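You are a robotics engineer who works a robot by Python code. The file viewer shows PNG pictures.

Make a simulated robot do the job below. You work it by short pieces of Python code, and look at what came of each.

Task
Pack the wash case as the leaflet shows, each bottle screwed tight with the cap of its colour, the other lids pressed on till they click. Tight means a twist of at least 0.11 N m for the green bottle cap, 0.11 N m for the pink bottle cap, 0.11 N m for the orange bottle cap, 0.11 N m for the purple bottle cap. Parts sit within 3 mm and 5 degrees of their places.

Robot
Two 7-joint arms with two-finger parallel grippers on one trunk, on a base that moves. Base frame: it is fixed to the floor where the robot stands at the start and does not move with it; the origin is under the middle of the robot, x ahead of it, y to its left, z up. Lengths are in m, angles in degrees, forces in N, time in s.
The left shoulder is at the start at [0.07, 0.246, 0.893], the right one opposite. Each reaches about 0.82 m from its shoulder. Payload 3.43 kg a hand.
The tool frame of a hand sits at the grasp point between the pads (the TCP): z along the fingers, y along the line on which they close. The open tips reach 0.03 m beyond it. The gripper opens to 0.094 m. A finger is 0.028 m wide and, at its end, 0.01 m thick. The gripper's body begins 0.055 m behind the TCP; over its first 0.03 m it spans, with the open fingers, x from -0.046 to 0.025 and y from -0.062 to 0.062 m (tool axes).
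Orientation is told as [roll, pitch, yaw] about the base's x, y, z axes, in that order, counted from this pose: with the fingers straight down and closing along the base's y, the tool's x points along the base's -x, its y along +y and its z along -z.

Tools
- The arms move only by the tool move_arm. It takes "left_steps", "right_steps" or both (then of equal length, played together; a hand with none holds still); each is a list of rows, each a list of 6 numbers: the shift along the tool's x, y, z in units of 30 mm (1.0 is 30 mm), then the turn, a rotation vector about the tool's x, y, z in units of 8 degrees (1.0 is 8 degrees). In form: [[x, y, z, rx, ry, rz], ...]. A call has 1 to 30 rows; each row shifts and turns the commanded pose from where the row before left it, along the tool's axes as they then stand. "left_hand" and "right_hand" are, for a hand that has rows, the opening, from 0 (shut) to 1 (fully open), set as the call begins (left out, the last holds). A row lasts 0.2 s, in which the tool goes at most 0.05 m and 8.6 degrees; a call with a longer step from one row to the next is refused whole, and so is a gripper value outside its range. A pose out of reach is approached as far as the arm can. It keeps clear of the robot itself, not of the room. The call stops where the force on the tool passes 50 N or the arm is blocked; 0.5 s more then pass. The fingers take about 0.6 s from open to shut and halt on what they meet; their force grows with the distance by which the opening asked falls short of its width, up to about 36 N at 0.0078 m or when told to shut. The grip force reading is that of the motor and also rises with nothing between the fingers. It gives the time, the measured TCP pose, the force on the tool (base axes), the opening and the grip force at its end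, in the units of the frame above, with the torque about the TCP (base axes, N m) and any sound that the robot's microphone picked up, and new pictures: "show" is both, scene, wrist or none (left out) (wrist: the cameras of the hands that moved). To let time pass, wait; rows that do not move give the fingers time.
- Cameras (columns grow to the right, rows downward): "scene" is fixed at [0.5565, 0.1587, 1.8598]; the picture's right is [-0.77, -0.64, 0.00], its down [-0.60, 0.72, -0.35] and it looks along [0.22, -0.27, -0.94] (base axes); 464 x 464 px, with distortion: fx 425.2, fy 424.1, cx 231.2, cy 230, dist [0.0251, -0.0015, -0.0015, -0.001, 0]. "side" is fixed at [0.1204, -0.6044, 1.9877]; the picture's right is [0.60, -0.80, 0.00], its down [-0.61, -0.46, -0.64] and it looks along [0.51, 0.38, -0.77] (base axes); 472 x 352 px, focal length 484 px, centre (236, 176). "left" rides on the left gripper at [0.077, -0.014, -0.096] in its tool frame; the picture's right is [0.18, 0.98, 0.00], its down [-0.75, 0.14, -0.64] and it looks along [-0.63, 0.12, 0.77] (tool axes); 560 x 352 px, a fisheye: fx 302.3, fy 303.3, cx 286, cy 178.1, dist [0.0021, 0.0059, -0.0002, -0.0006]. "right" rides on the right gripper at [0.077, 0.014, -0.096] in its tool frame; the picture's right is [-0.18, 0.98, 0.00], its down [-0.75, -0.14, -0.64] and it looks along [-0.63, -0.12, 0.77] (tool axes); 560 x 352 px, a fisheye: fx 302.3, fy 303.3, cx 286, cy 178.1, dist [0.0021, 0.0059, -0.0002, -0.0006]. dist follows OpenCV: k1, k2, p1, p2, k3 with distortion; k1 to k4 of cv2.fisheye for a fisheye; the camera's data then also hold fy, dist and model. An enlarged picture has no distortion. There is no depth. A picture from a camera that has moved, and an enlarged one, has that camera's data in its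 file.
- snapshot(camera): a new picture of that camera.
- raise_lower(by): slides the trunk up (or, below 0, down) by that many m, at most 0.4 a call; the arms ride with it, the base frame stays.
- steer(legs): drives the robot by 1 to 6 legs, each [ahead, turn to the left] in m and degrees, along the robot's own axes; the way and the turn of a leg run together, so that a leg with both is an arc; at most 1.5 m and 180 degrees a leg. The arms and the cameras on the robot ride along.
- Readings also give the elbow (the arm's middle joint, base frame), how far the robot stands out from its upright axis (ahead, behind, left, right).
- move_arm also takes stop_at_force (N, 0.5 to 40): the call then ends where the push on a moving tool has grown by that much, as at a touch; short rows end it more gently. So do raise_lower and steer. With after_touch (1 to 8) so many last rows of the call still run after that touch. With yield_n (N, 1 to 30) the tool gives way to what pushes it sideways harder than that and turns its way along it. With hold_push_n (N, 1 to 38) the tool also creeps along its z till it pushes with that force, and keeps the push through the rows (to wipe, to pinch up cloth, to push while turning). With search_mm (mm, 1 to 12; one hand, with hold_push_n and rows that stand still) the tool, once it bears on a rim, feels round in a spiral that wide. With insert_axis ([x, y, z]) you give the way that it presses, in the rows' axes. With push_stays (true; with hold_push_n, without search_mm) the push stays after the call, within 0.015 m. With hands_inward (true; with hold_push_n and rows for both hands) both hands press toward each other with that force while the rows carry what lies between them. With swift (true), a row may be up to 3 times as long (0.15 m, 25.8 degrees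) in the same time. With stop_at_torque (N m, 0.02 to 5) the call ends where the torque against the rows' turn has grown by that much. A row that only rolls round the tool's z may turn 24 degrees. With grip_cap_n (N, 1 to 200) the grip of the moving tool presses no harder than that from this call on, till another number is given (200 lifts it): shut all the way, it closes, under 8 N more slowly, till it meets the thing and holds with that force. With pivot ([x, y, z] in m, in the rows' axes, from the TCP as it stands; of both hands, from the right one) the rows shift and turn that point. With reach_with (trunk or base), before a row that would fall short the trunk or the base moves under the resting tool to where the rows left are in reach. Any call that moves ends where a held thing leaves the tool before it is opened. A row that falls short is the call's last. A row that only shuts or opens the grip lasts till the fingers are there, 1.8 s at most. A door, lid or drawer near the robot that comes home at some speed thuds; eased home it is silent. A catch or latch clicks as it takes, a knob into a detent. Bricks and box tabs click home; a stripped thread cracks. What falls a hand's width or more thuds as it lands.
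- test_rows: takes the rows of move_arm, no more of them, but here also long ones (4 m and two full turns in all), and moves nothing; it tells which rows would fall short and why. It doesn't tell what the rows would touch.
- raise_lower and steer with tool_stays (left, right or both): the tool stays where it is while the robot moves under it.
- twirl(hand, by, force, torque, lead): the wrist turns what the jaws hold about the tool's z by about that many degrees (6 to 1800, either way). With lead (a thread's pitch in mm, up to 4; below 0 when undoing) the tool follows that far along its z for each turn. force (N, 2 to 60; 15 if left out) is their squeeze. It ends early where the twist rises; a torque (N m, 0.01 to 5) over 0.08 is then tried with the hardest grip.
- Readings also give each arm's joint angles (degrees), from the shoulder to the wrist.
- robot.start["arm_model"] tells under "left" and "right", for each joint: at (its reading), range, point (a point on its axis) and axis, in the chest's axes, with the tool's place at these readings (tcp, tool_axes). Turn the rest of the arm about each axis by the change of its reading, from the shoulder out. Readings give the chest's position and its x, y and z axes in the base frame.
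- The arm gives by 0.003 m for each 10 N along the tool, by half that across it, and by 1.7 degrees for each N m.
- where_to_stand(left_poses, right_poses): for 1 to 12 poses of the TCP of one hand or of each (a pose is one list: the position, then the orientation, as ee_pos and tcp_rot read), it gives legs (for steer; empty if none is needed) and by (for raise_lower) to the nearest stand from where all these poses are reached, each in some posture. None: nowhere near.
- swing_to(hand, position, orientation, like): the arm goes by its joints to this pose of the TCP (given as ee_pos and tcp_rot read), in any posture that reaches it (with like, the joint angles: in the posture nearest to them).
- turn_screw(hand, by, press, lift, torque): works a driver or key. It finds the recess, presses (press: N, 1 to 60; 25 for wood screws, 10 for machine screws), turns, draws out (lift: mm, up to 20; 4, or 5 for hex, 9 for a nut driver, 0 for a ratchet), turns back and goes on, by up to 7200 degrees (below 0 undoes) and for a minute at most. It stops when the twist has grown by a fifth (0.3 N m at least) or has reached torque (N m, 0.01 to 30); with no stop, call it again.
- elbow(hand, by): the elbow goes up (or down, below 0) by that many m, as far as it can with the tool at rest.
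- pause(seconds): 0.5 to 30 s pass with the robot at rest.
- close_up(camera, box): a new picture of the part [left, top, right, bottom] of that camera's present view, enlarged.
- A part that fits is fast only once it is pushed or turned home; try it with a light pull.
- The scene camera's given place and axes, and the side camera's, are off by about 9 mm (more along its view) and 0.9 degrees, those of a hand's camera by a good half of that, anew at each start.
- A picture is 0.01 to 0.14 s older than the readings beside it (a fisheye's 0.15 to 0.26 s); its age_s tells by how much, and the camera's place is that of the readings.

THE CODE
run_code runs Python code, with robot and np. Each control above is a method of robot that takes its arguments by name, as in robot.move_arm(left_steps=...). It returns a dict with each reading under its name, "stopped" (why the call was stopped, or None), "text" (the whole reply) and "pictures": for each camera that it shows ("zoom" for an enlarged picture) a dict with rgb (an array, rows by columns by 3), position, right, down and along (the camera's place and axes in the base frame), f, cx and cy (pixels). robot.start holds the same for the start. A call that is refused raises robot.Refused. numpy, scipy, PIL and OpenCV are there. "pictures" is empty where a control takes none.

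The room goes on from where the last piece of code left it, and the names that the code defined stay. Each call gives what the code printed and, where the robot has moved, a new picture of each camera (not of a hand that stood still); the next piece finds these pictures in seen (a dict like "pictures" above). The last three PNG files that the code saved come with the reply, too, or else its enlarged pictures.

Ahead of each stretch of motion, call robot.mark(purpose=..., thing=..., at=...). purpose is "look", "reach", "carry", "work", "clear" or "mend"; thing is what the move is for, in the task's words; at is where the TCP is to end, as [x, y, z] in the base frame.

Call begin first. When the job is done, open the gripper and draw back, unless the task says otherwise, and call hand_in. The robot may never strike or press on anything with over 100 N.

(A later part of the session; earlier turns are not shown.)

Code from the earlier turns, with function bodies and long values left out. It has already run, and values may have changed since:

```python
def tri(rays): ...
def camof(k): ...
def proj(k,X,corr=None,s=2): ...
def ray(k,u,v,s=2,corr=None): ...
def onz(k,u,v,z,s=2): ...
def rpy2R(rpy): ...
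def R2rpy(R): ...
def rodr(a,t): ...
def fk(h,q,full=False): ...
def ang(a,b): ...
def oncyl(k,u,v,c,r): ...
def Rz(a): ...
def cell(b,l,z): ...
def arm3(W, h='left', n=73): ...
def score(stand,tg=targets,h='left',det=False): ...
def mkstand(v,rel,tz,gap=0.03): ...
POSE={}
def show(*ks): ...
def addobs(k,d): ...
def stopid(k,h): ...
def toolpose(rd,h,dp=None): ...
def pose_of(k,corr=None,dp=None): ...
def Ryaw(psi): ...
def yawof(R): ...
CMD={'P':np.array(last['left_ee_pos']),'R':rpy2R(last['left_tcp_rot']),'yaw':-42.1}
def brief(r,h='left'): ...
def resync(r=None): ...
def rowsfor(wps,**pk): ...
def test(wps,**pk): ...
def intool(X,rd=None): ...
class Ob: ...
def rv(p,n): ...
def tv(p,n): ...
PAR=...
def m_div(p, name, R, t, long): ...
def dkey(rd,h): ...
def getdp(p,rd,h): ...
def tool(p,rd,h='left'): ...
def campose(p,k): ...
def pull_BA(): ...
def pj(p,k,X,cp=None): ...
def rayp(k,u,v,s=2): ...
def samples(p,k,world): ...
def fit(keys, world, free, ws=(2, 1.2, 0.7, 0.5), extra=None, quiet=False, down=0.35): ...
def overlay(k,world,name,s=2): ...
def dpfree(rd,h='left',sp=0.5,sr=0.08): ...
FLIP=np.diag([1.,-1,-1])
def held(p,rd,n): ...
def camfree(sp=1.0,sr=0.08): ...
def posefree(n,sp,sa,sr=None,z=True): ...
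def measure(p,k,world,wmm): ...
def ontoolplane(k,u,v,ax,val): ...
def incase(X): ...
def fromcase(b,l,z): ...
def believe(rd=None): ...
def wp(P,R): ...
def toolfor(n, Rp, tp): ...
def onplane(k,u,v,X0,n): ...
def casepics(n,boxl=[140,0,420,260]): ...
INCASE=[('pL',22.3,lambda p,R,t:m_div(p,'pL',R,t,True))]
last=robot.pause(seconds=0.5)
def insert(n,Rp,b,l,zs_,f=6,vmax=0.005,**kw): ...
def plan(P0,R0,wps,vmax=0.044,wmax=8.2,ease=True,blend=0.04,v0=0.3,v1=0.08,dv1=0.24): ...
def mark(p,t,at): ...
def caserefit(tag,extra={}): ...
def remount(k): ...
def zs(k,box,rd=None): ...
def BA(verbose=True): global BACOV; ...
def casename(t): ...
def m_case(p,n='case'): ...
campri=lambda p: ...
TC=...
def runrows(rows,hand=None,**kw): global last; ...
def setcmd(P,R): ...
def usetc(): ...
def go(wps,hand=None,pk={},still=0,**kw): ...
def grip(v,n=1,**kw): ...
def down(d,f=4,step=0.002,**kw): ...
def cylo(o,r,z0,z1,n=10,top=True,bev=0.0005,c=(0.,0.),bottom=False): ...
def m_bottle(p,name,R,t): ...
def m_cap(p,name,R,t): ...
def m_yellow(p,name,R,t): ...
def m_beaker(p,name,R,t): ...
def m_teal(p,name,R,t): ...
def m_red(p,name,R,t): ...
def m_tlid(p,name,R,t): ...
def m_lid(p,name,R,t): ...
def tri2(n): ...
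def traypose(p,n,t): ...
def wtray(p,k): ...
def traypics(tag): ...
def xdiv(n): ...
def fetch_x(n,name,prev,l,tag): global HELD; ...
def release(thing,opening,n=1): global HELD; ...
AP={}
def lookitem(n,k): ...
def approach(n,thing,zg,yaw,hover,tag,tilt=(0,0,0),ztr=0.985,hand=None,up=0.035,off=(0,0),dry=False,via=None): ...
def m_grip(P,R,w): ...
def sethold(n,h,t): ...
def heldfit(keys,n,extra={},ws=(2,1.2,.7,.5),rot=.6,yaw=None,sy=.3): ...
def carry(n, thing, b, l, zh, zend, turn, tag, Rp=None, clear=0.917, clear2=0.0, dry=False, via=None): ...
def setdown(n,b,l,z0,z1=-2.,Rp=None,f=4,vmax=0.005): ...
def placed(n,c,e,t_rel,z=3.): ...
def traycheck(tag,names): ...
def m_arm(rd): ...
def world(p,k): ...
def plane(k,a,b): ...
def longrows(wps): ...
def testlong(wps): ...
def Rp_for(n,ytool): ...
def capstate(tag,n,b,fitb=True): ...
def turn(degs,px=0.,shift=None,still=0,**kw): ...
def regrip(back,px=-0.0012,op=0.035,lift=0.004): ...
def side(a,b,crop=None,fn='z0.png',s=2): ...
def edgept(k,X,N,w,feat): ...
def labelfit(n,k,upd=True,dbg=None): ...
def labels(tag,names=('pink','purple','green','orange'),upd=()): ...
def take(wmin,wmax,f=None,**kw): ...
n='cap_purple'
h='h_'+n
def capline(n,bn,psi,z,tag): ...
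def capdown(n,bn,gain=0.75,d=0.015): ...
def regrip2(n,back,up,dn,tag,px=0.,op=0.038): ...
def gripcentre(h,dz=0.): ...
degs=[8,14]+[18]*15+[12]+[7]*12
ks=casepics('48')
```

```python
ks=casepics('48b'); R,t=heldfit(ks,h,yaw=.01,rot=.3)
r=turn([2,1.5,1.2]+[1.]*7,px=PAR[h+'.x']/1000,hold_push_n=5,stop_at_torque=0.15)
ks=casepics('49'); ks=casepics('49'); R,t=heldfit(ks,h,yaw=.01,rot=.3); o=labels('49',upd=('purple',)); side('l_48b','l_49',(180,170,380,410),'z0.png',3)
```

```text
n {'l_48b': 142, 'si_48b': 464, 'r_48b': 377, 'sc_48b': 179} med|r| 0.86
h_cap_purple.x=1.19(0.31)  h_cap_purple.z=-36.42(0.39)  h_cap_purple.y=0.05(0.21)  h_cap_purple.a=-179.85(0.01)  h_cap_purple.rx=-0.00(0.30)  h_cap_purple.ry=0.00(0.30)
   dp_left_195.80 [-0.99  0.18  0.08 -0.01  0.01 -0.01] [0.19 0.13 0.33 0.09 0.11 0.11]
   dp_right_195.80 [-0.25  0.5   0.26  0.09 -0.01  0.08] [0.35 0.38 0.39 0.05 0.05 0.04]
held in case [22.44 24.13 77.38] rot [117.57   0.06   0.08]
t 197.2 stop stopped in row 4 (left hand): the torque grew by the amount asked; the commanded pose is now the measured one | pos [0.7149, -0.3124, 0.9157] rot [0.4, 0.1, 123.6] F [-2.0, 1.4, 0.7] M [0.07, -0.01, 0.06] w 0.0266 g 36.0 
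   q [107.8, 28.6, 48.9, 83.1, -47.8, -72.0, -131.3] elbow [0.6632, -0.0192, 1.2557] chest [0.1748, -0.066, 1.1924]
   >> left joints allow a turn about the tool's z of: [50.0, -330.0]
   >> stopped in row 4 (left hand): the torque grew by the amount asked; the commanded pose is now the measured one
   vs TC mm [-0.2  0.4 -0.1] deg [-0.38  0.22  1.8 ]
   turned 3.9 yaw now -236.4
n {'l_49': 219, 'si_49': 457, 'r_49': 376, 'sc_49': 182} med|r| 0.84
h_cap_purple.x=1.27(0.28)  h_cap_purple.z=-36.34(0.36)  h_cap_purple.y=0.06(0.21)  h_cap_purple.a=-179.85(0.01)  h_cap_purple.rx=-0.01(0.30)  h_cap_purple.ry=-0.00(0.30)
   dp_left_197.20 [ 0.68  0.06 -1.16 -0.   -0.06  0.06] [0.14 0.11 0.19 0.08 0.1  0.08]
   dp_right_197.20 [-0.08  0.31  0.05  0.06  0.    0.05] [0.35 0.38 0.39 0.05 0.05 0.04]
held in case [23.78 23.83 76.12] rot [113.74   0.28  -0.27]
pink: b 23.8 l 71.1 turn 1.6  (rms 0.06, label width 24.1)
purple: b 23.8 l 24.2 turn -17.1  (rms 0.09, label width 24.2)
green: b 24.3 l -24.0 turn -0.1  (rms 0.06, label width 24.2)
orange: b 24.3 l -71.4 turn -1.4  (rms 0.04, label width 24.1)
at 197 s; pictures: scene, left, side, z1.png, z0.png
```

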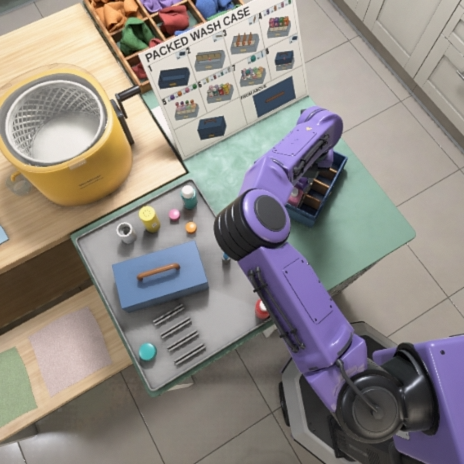

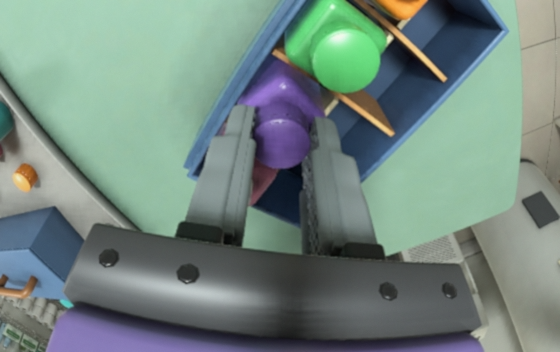

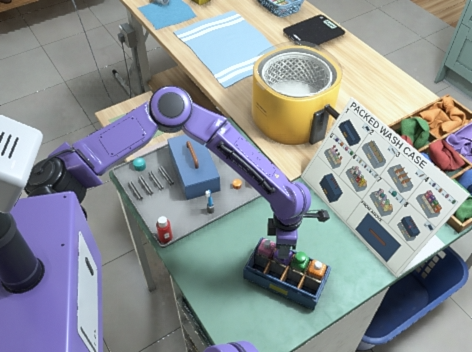

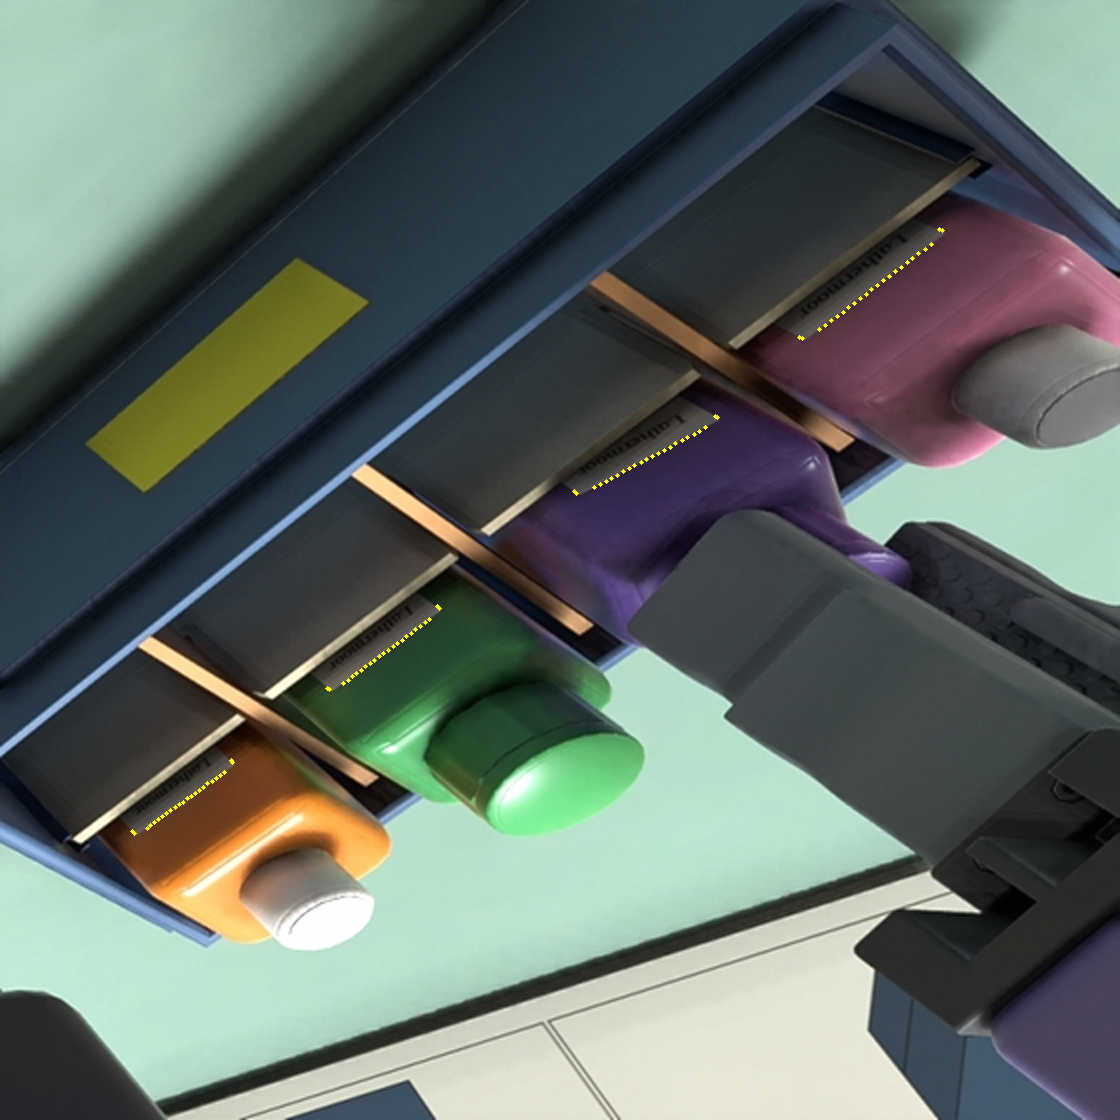

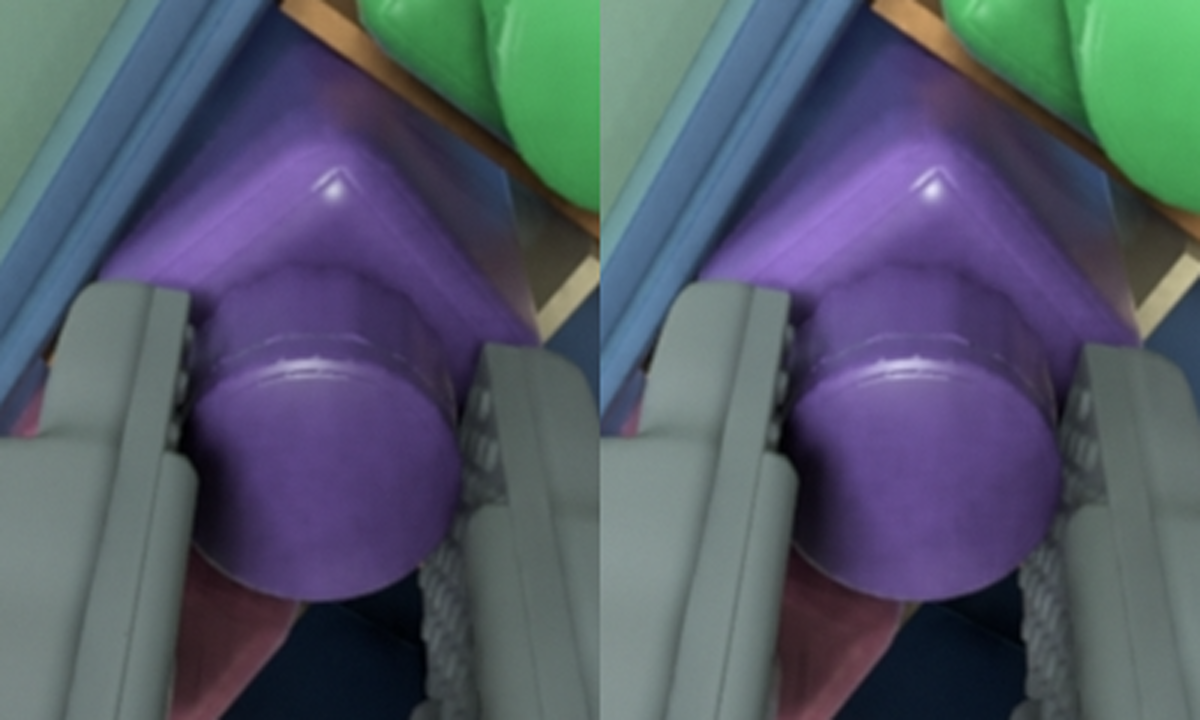

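```python
def square(n,a,tag):
    h='h_'+n; bn=n[4:]; l0=dict(pink=72,purple=24,green=-24,orange=-72)[bn]; sh=np.array([24-PAR['c_%s.x'%bn],l0-PAR['c_%s.y'%bn],0])/1000
    mark('work',bn+' bottle',CMD['P']); w=np.array([.2,.3,.3,.2])*-a
    rows=[[0,0,0,0,0,d/8] for d in w]+[[0.]*6]; rows[2][:3]=list(TC['R'].T@(rv(PAR,'case')@sh)/0.03); yc=CMD['yaw']
    r=runrows(rows,pivot=[PAR[h+'.x']/1000,0.,0.],stop_at_torque=0.09); CMD['yaw']=yc+a; TC['P']=np.array(r['left_ee_pos']); usetc()
    PAR['c_%s.a'%bn]=-180; ks=casepics(tag); fit(ks,world,{**dpfree(last,'left',.8,.2),**dpfree(last,'right')},ws=(2,1.2,.7,.5),quiet=True); return labels(tag,upd=(bn,))
o=square(n,16.8,'50'); traycheck('50',[])
```

```text
t 198.5 stop None | pos [0.7169, -0.3137, 0.9145] rot [0.3, 0.2, 140.3] F [-0.1, -0.1, 0.5] M [0.0, -0.01, -0.01] w 0.0266 g 35.9 
   q [110.0, 26.9, 45.3, 83.2, -45.5, -69.2, -116.4] elbow [0.6585, -0.0203, 1.2661] chest [0.1752, -0.0663, 1.1924]
   >> left joints allow a turn about the tool's z of: [60.0, -320.0]
   vs TC mm [ 1.8 -1.1 -1.2] deg [-0.05 -0.24 -0.1 ]
pink: b 23.9 l 71.1 turn 1.7  (rms 0.04, label width 24.2)
purple: b 25.2 l 23.9 turn -1.2  (rms 0.05, label width 24.3)
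green: b 24.3 l -24.1 turn -0.3  (rms 0.05, label width 24.2)
orange: b 24.3 l -71.4 turn -1.4  (rms 0.04, label width 24.1)
at 198 s; pictures: scene, left, side, z1.png, z2.png
```

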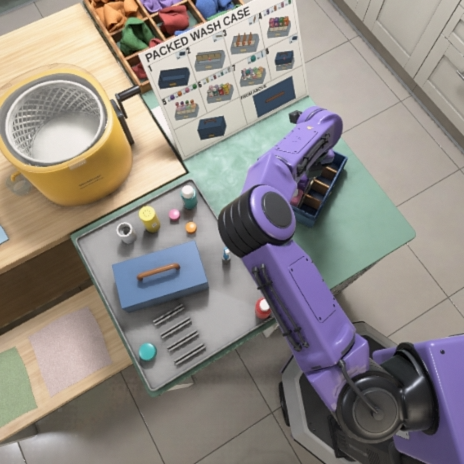

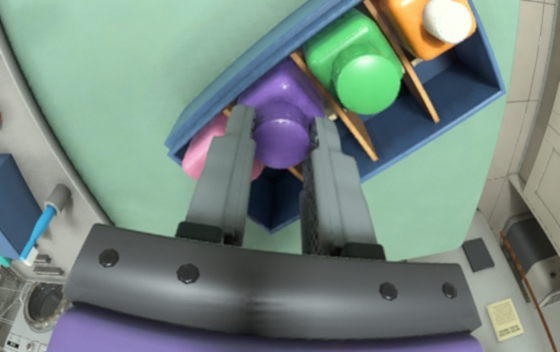

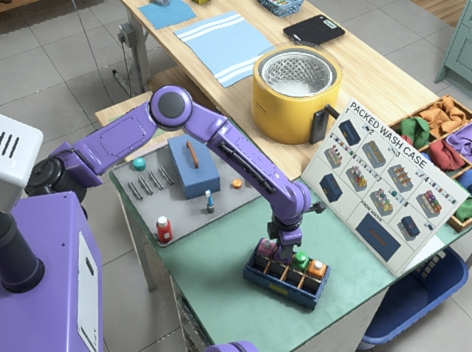

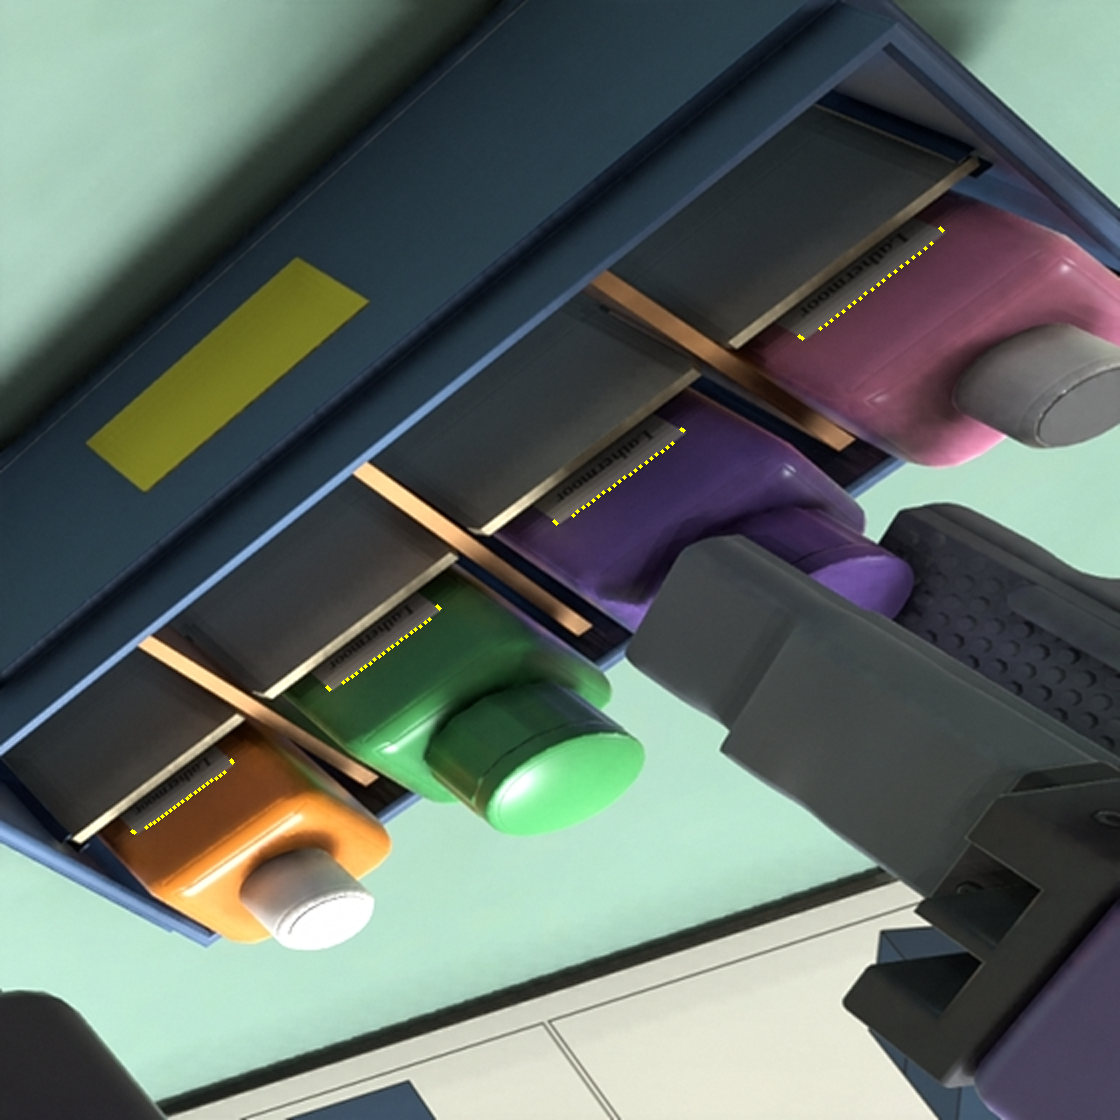

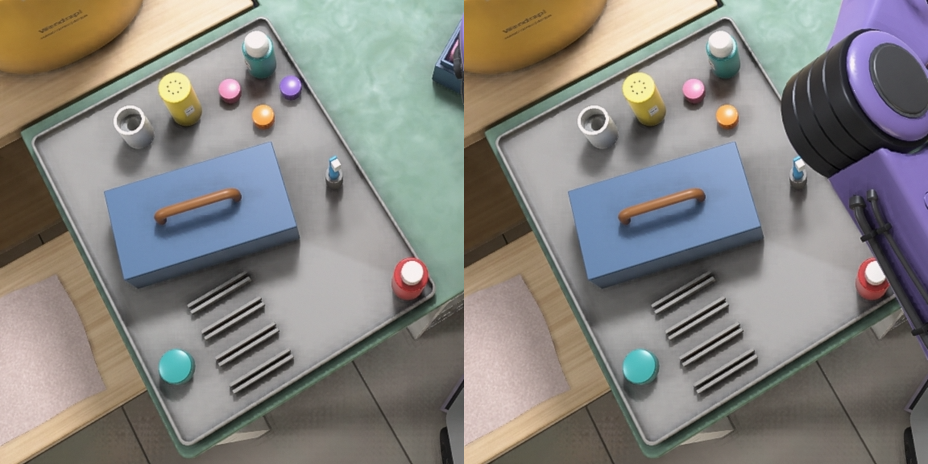

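```python
print([x[0] for x in INCASE]); print({k:round(v,2) for k,v in PAR.items() if k.startswith('c_') and ('div' in k or 'long' in k or k[2] in 'dx')})
```

```text
['pL', 'p1', 'p2', 'p3', 'c_pink', 'c_green', 'c_orange', 'c_purple', 'c_cap_green']
{}
at 198 s; pictures: none, as the robot has not moved
```

```python
print({k:round(v,2) for k,v in PAR.items() if k[:2] in('pL','p1','p2','p3')})
def divfit(ks,sa=3):
    fr={}
    for d in('p1','p2','p3'): fr.update({d+'.y':(None,.7),d+'.a':(None,sa)})
    rd=POSE[ks[0]]; fr.update(dpfree(rd,'right'))
    if any(camof(k)=='left' for k in ks): fr.update(dpfree(rd,'left',.8,.2))
    fit(ks,world,fr,ws=(3,2.5,2,1.2,.7,.5))
divfit(['l_50','si_50','r_50','sc_50']); overlay('l_50',world,'z0.png'); overlay('r_50',world,'z1.png')
```

```text
{'pL.x': 0.2, 'pL.y': 0.09, 'pL.z': 53.33, 'pL.a': 90.04, 'pL.rx': -0.07, 'pL.ry': 0.12, 'p1.x': 0.01, 'p1.y': -47.87, 'p1.z': 52.85, 'p1.a': -0.21, 'p1.rx': 0.21, 'p1.ry': 0.03, 'p2.x': 0.26, 'p2.y': 0.23, 'p2.z': 53.24, 'p2.a': -0.07, 'p3.x': 0.16, 'p3.y': 48.55, 'p3.z': 53.63, 'p3.a': -0.15}
n {'l_50': 222, 'si_50': 457, 'r_50': 410, 'sc_50': 165} med|r| 0.78
p1.y=-47.96(0.11)  p1.a=-0.13(0.18)  p2.y=0.24(0.09)  p2.a=-0.86(0.16)  p3.y=49.05(0.11)  p3.a=1.73(0.20)
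   dp_left_198.50 [-0.52  0.97  0.49  0.11 -0.02 -0.24] [0.17 0.13 0.25 0.11 0.14 0.11]
   dp_right_198.50 [-0.15  0.4   0.1   0.07  0.    0.06] [0.35 0.38 0.39 0.05 0.05 0.04]
at 198 s; pictures: z0.png, z1.png
```

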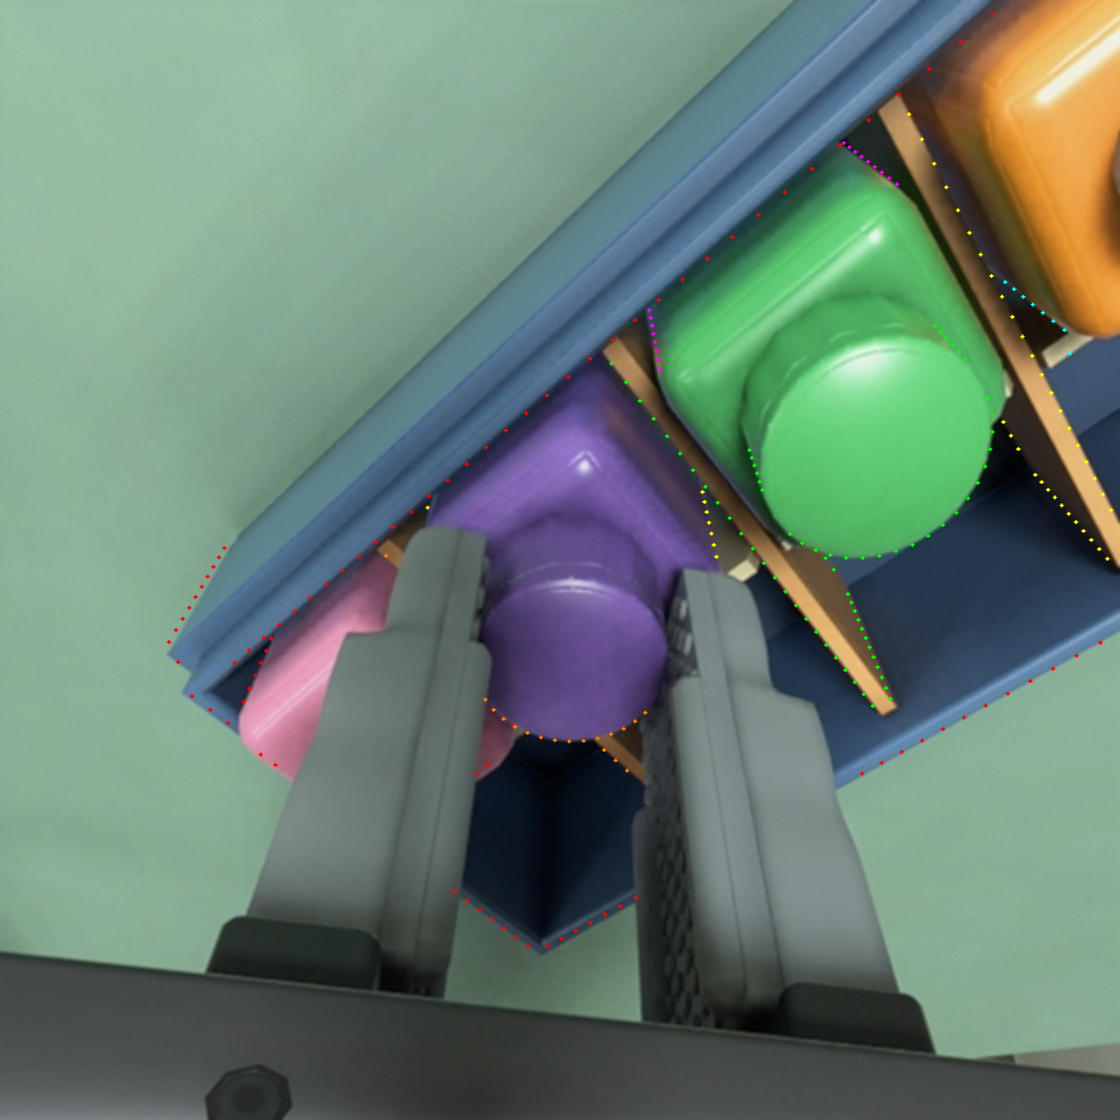

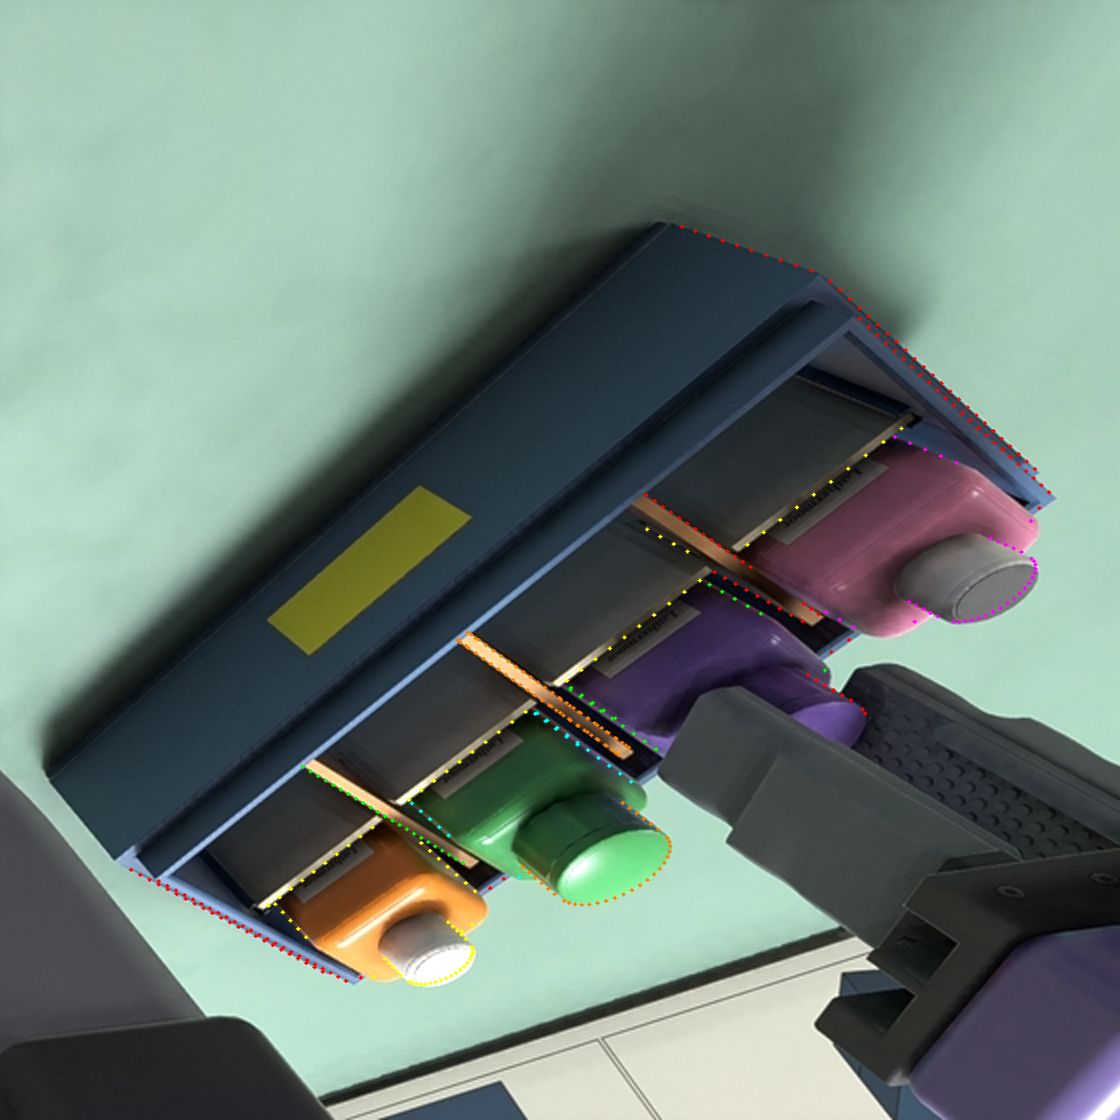

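```python
t_rel=release('purple bottle cap',0.040)
placed('cap_purple',[PAR['c_purple.x'],PAR['c_purple.y']],[0],t_rel,z=76.)
approach('cap_pink','pink bottle cap',0.005,-105,0.026,'51',ztr=0.975,dry=True)
approach('cap_pink','pink bottle cap',0.005,-105,0.026,'51',ztr=0.975)
caserefit('51a'); o=labels('51',upd=('pink','purple','green','orange'))
```

```text
t 199.0 stop None | pos [0.7169, -0.3138, 0.9144] rot [0.3, 0.3, 140.4] F [0.7, 0.5, -0.4] M [0.01, -0.01, -0.02] w 0.0404 g 0.1 
   q [110.0, 26.9, 45.3, 83.1, -45.5, -69.2, -116.4] elbow [0.6585, -0.0203, 1.2661] chest [0.1752, -0.0663, 1.1925]
   >> left joints allow a turn about the tool's z of: [60.0, -320.0]
   vs TC mm [ 0.  -0.1 -0.1] deg [-0.11 -0.28  0.02]
21 rows: every row is in reach
t 203.6 stop None | pos [0.9215, -0.0466, 0.8663] rot [0.0, -0.1, -104.8] F [0.2, 0.1, 0.2] M [0.02, 0.03, 0.01] w 0.0404 g 0.0 
   q [112.5, 47.3, 17.8, 65.2, -27.5, -61.1, -55.0] elbow [0.6775, 0.0869, 1.2455] chest [0.1748, -0.0669, 1.1932]
   >> left joints allow a turn about the tool's z of: [130.0, -270.0]
   vs TC mm [-1.5  1.8 -0. ] deg [-0.1   0.03  0.2 ]
   vs aim mm [-1.5  1.8 -0. ]
n {'l_51': 29} med|r| 0.41
t_cap_pink.x=925.24(0.16)  t_cap_pink.y=-49.00(0.37)
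   dp_left_203.60 [-0.   -0.    0.04 -0.    0.   -0.  ] [0.01 0.01 0.48 0.01 0.01 0.01]
   moved by [0.645 0.647]
n {'sc_51a': 616, 'si_51a': 509, 'r_51a': 438} med|r| 0.79
case.x=696.91(0.04)  case.y=-341.15(0.05)  case.a=10.04(0.04)
   dp_right_203.60 [ 0.07  0.36  0.02  0.05 -0.01  0.05] [0.34 0.38 0.38 0.05 0.05 0.04]
pink: b 23.7 l 71.1 turn 1.8  (rms 0.04, label width 24.1)
purple: b 25.1 l 23.8 turn 0.7  (rms 0.04, label width 24.3)
green: b 24.3 l -24.1 turn -0.2  (rms 0.04, label width 24.3)
orange: b 24.2 l -71.3 turn -1.2  (rms 0.08, label width 24.1)
at 204 s; pictures: scene, left, side, z0.png, z1.png
```

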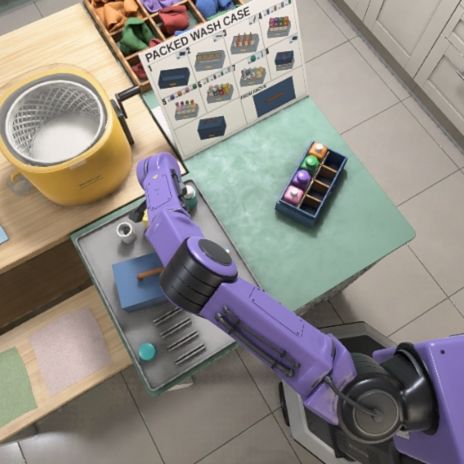

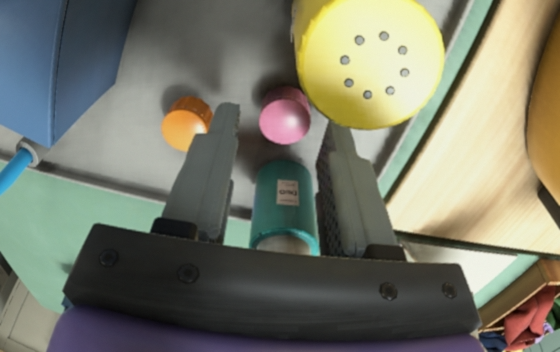

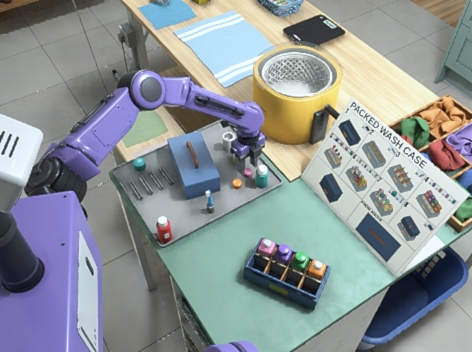

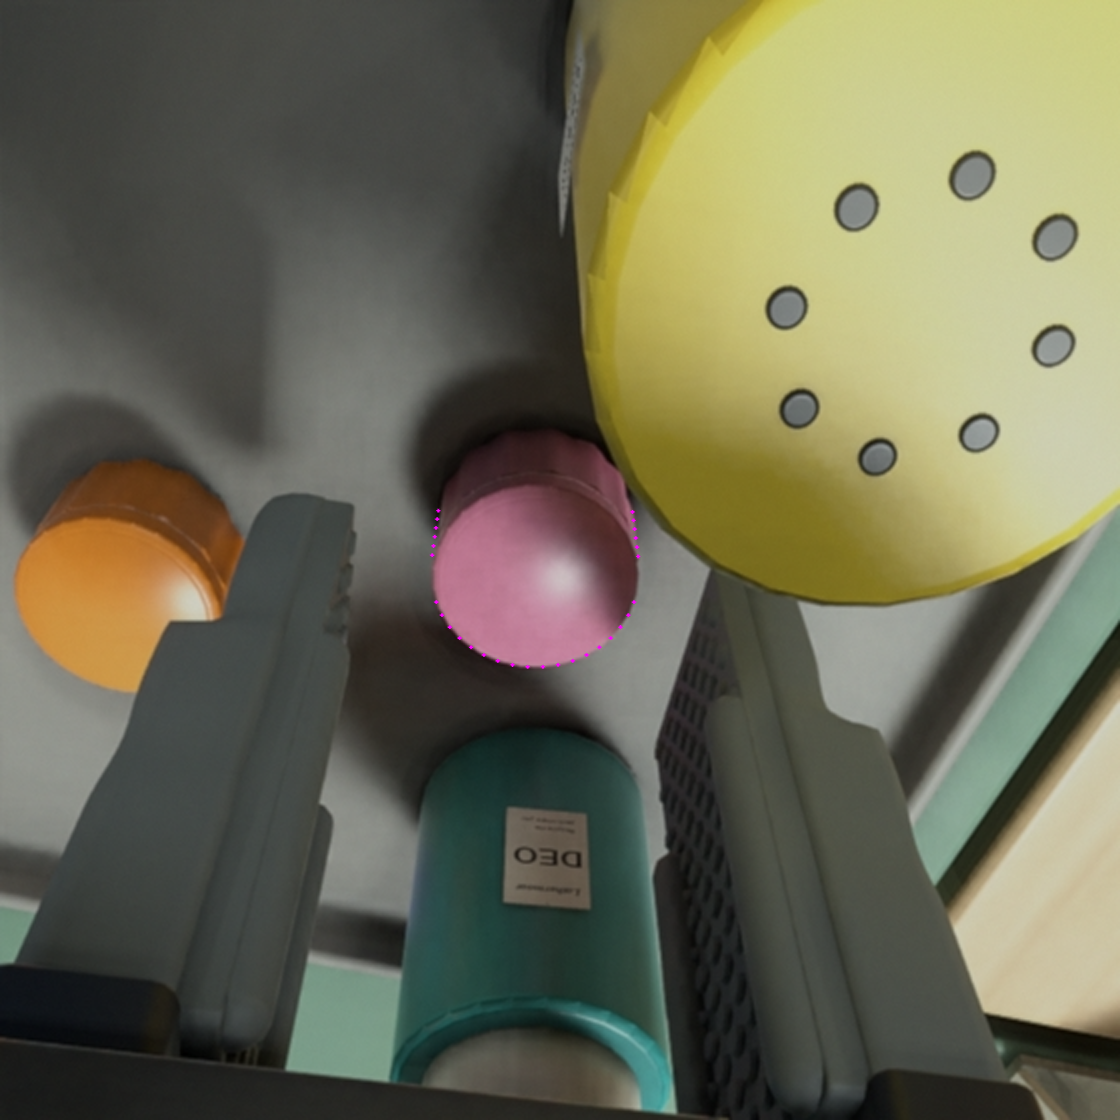

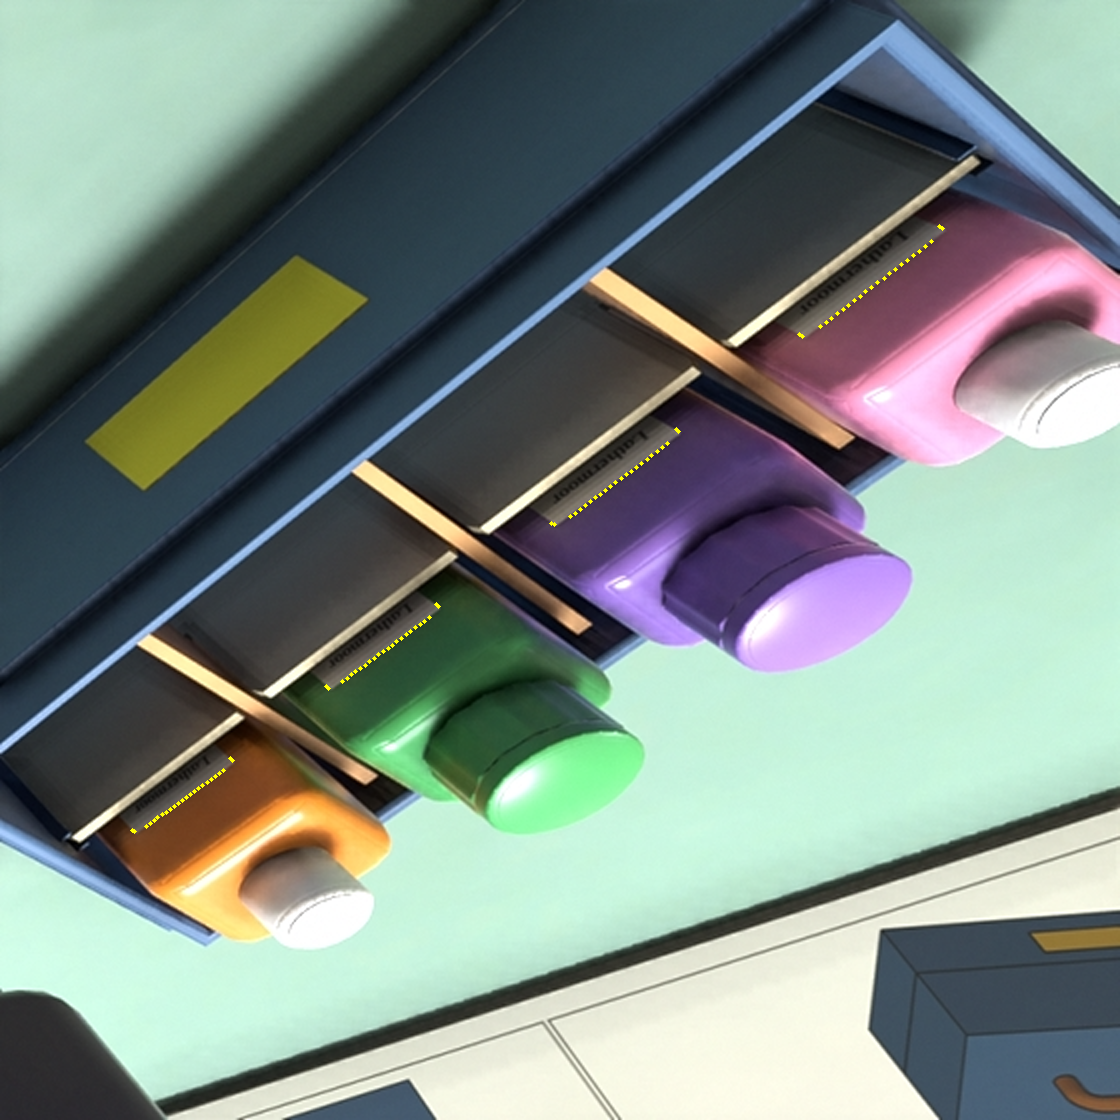

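```python
AP['zg']=0.0065; take(0.022,0.030)
n='cap_pink'; h='h_'+n; bn='pink'
def capcarry(n,psi,tag,y1=25,dry=False):
    h='h_'+n; bn=n[4:]; usetc(); P0=CMD['P'].copy(); y0=CMD['yaw']; t0=wp(P0,CMD['R'])[2]; PAR[h+'.rx']=PAR[h+'.ry']=0.
    CMD['yaw']=psi; Hh=wp(*toolfor(h,Rp_for(n,psi),fromcase(PAR['c_%s.x'%bn],PAR['c_%s.y'%bn],95))); CMD['yaw']=y0
    w=[(P0+[0,0,0.025],y0,t0),(P0+[0,0,0.135],y0+y1,t0),(np.r_[Hh[0][:2],P0[2]+0.135],Hh[1]-14,Hh[2]),Hh]; pk=dict(blend=0.03,wmax=8.4)
    if dry: return test(w,**pk)
    mark('carry',bn+' bottle cap',Hh[0]-[0,0,0.014]); r=go(w,still=1,pk=pk); assert r['stopped'] is None
    ks=casepics(tag); R,t=heldfit(ks,h,yaw=.01,rot=.3); return ks
capcarry(n,96,'52',dry=True)
```

```text
t 205.2 stop None | pos [0.9213, -0.0468, 0.8413] rot [0.1, -0.1, -105.0] F [0.6, -0.9, -0.6] M [-0.01, 0.07, -0.02] w 0.0404 g 0.1 
   q [107.2, 46.2, 19.5, 62.0, -26.4, -58.9, -57.1] elbow [0.6803, 0.0821, 1.2283] chest [0.1748, -0.0668, 1.1932]
   >> left joints allow a turn about the tool's z of: [130.0, -260.0]
   vs TC mm [-3.2  2.1 -0.5] deg [-0.2  -0.05  0.17]
   vs aim mm [-2.3  0.9 -0.5]
t 205.9 stop None | pos [0.9216, -0.0471, 0.8412] rot [0.1, -0.1, -105.0] F [-0.7, 0.8, 0.1] M [-0.01, -0.01, -0.02] w 0.027 g 36.0 
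   q [107.1, 46.1, 19.5, 61.8, -26.3, -59.0, -57.1] elbow [0.6803, 0.0821, 1.2283] chest [0.1748, -0.0669, 1.1932]
   >> left joints allow a turn about the tool's z of: [130.0, -260.0]
   vs TC mm [-1.8  1.  -0.4] deg [-0.17 -0.04  0.14]
in hand [ -0.   -2.  -35.9] [  0.1  -0.1 -74.9]
28 rows: every row is in reach
at 206 s; pictures: scene, left, side
```

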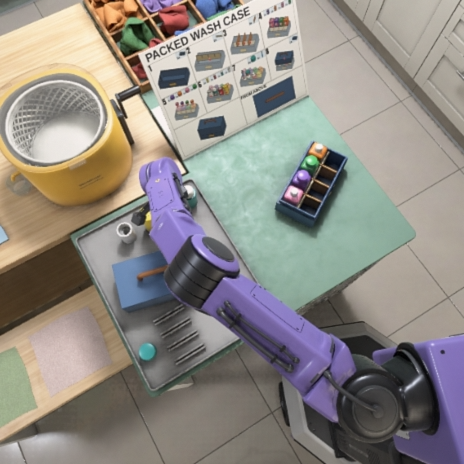

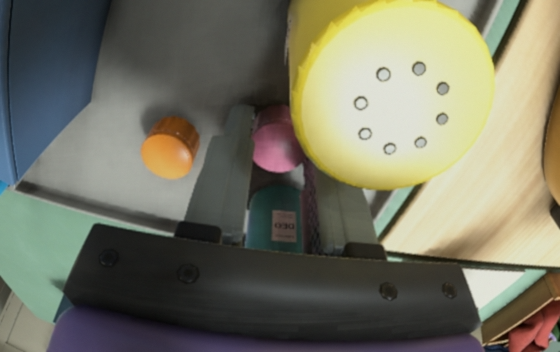

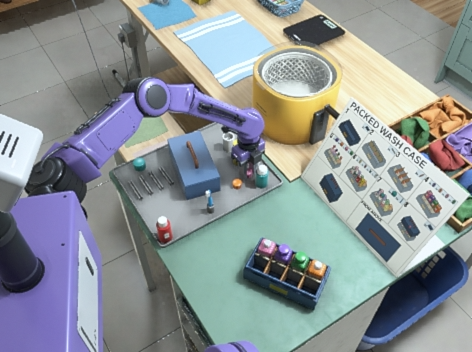

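```python
ks=capcarry(n,96,'52')
print(robot.test_rows(left_steps=[[0,0,0,0,0,-1]]*4)['text'])
overlay(ks[0],world,'z0.png')
```

```text
t 212.3 stop None | pos [0.7092, -0.2695, 0.9327] rot [0.0, 0.1, 96.2] F [-0.3, -0.3, -0.6] M [-0.01, -0.05, 0.02] w 0.027 g 35.6 
   q [132.7, -13.6, -5.1, 94.6, 32.6, -46.2, 140.9] elbow [0.5186, -0.1335, 1.3618] chest [0.176, -0.0682, 1.1925]
   >> left joints allow a turn about the tool's z of: [360.0, -30.0]
   vs TC mm [ 1.3 -2.5 -0.3] deg [-0.1  -0.01  0.2 ]
   vs aim mm [ 1.3 -2.5 -0.3]
n {'l_52': 209, 'si_52': 473, 'r_52': 421, 'sc_52': 164} med|r| 0.89
h_cap_pink.x=-0.14(0.50)  h_cap_pink.z=-35.89(0.58)  h_cap_pink.y=-0.00(0.21)  h_cap_pink.a=-74.86(0.01)  h_cap_pink.rx=0.00(0.30)  h_cap_pink.ry=-0.00(0.30)
   dp_left_212.30 [ 0.3   0.43 -0.13 -0.   -0.    0.03] [0.17 0.16 0.23 0.09 0.1  0.08]
   dp_right_212.30 [-0.06  0.47  0.05  0.07  0.    0.06] [0.34 0.38 0.39 0.05 0.05 0.04]
held in case [24.97 68.85 94.6 ] rot [-168.67    0.     -0.11]
every row is in reach
at 212 s; pictures: scene, left, side, z0.png
```

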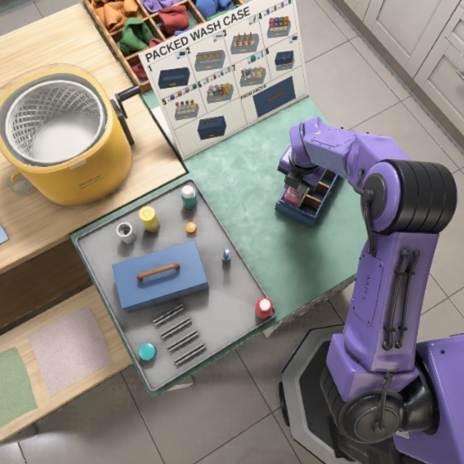

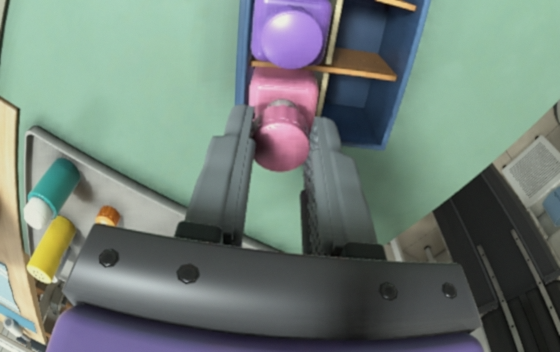

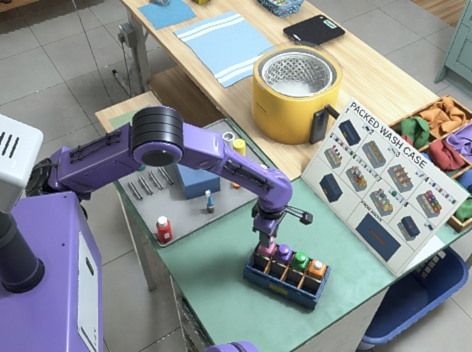

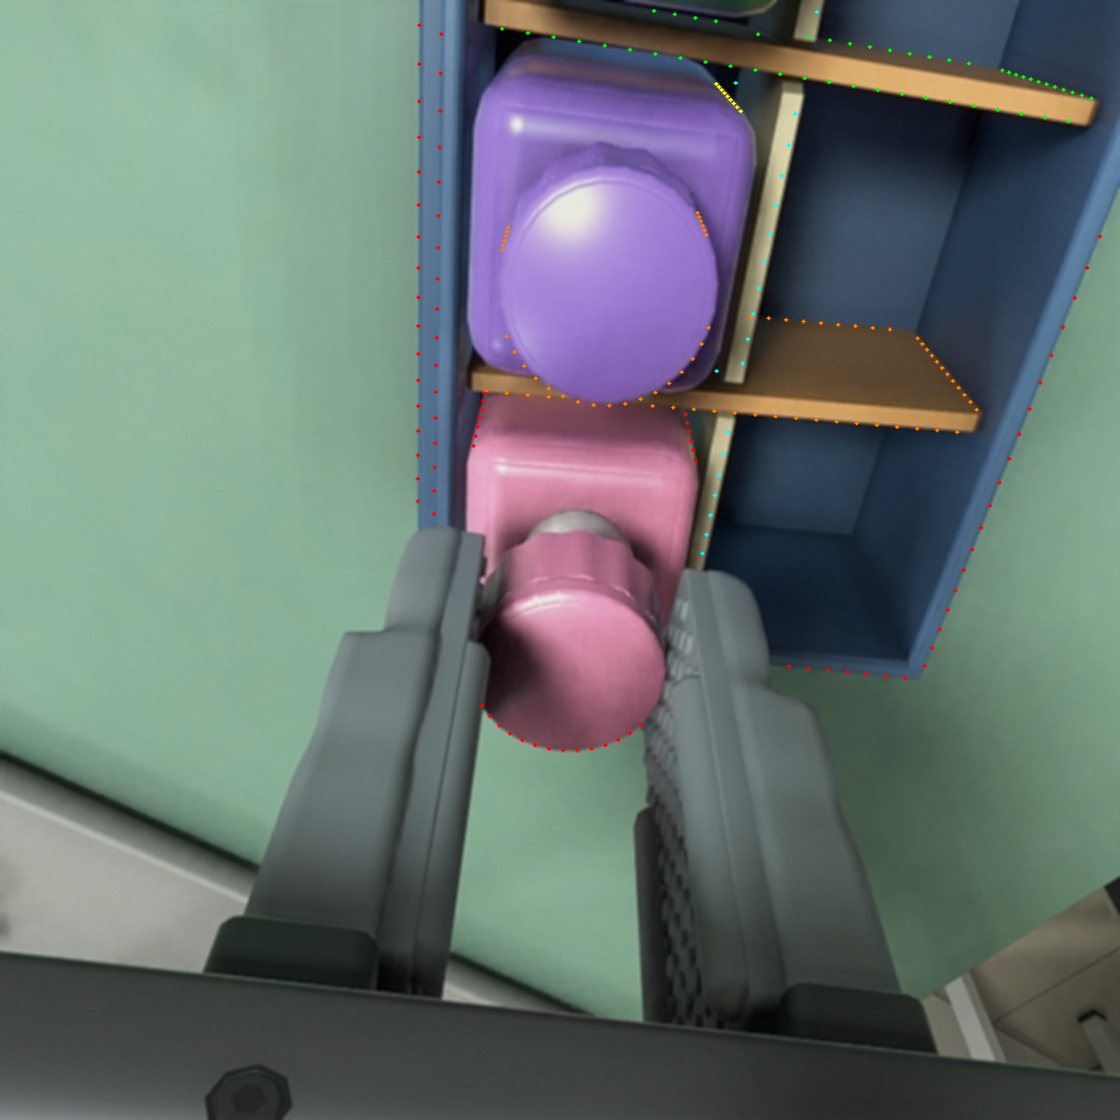

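```python
ks=capline(n,bn,110,91.5,'53')
```

```text
t 213.5 stop None | pos [0.7073, -0.2655, 0.9294] rot [-0.1, 0.2, 109.7] F [-0.4, -0.3, 0.1] M [0.01, 0.05, -0.01] w 0.027 g 35.3 
   q [132.6, -15.8, -6.7, 95.5, 37.1, -46.1, 151.4] elbow [0.5115, -0.1388, 1.3608] chest [0.1759, -0.0683, 1.1925]
   >> left joints allow a turn about the tool's z of: [360.0, -10.0]
   vs TC mm [ 0.5  0.4 -0.4] deg [-0.25 -0.18 -0.1 ]
   vs aim mm [-0.6  1.6 -0.1]
n {'l_53': 278, 'si_53': 468, 'r_53': 409, 'sc_53': 157} med|r| 0.97
h_cap_pink.x=-0.23(0.45)  h_cap_pink.z=-35.86(0.53)  h_cap_pink.y=-0.06(0.22)  h_cap_pink.a=-74.86(0.01)  h_cap_pink.rx=0.01(0.30)  h_cap_pink.ry=-0.00(0.30)
   dp_left_213.50 [-0.69 -0.28  0.2   0.02  0.02 -0.05] [0.18 0.15 0.31 0.09 0.11 0.09]
   dp_right_213.50 [-0.01  0.49  0.04  0.07 -0.    0.06] [0.35 0.38 0.39 0.05 0.05 0.04]
held in case [22.67 72.64 91.67] rot [-155.25   -0.13   -0.16]
off [-1.07  1.53]
at 214 s; pictures: scene, left, side, 463_zoom.png, 464_zoom.png, 465_zoom.png
```

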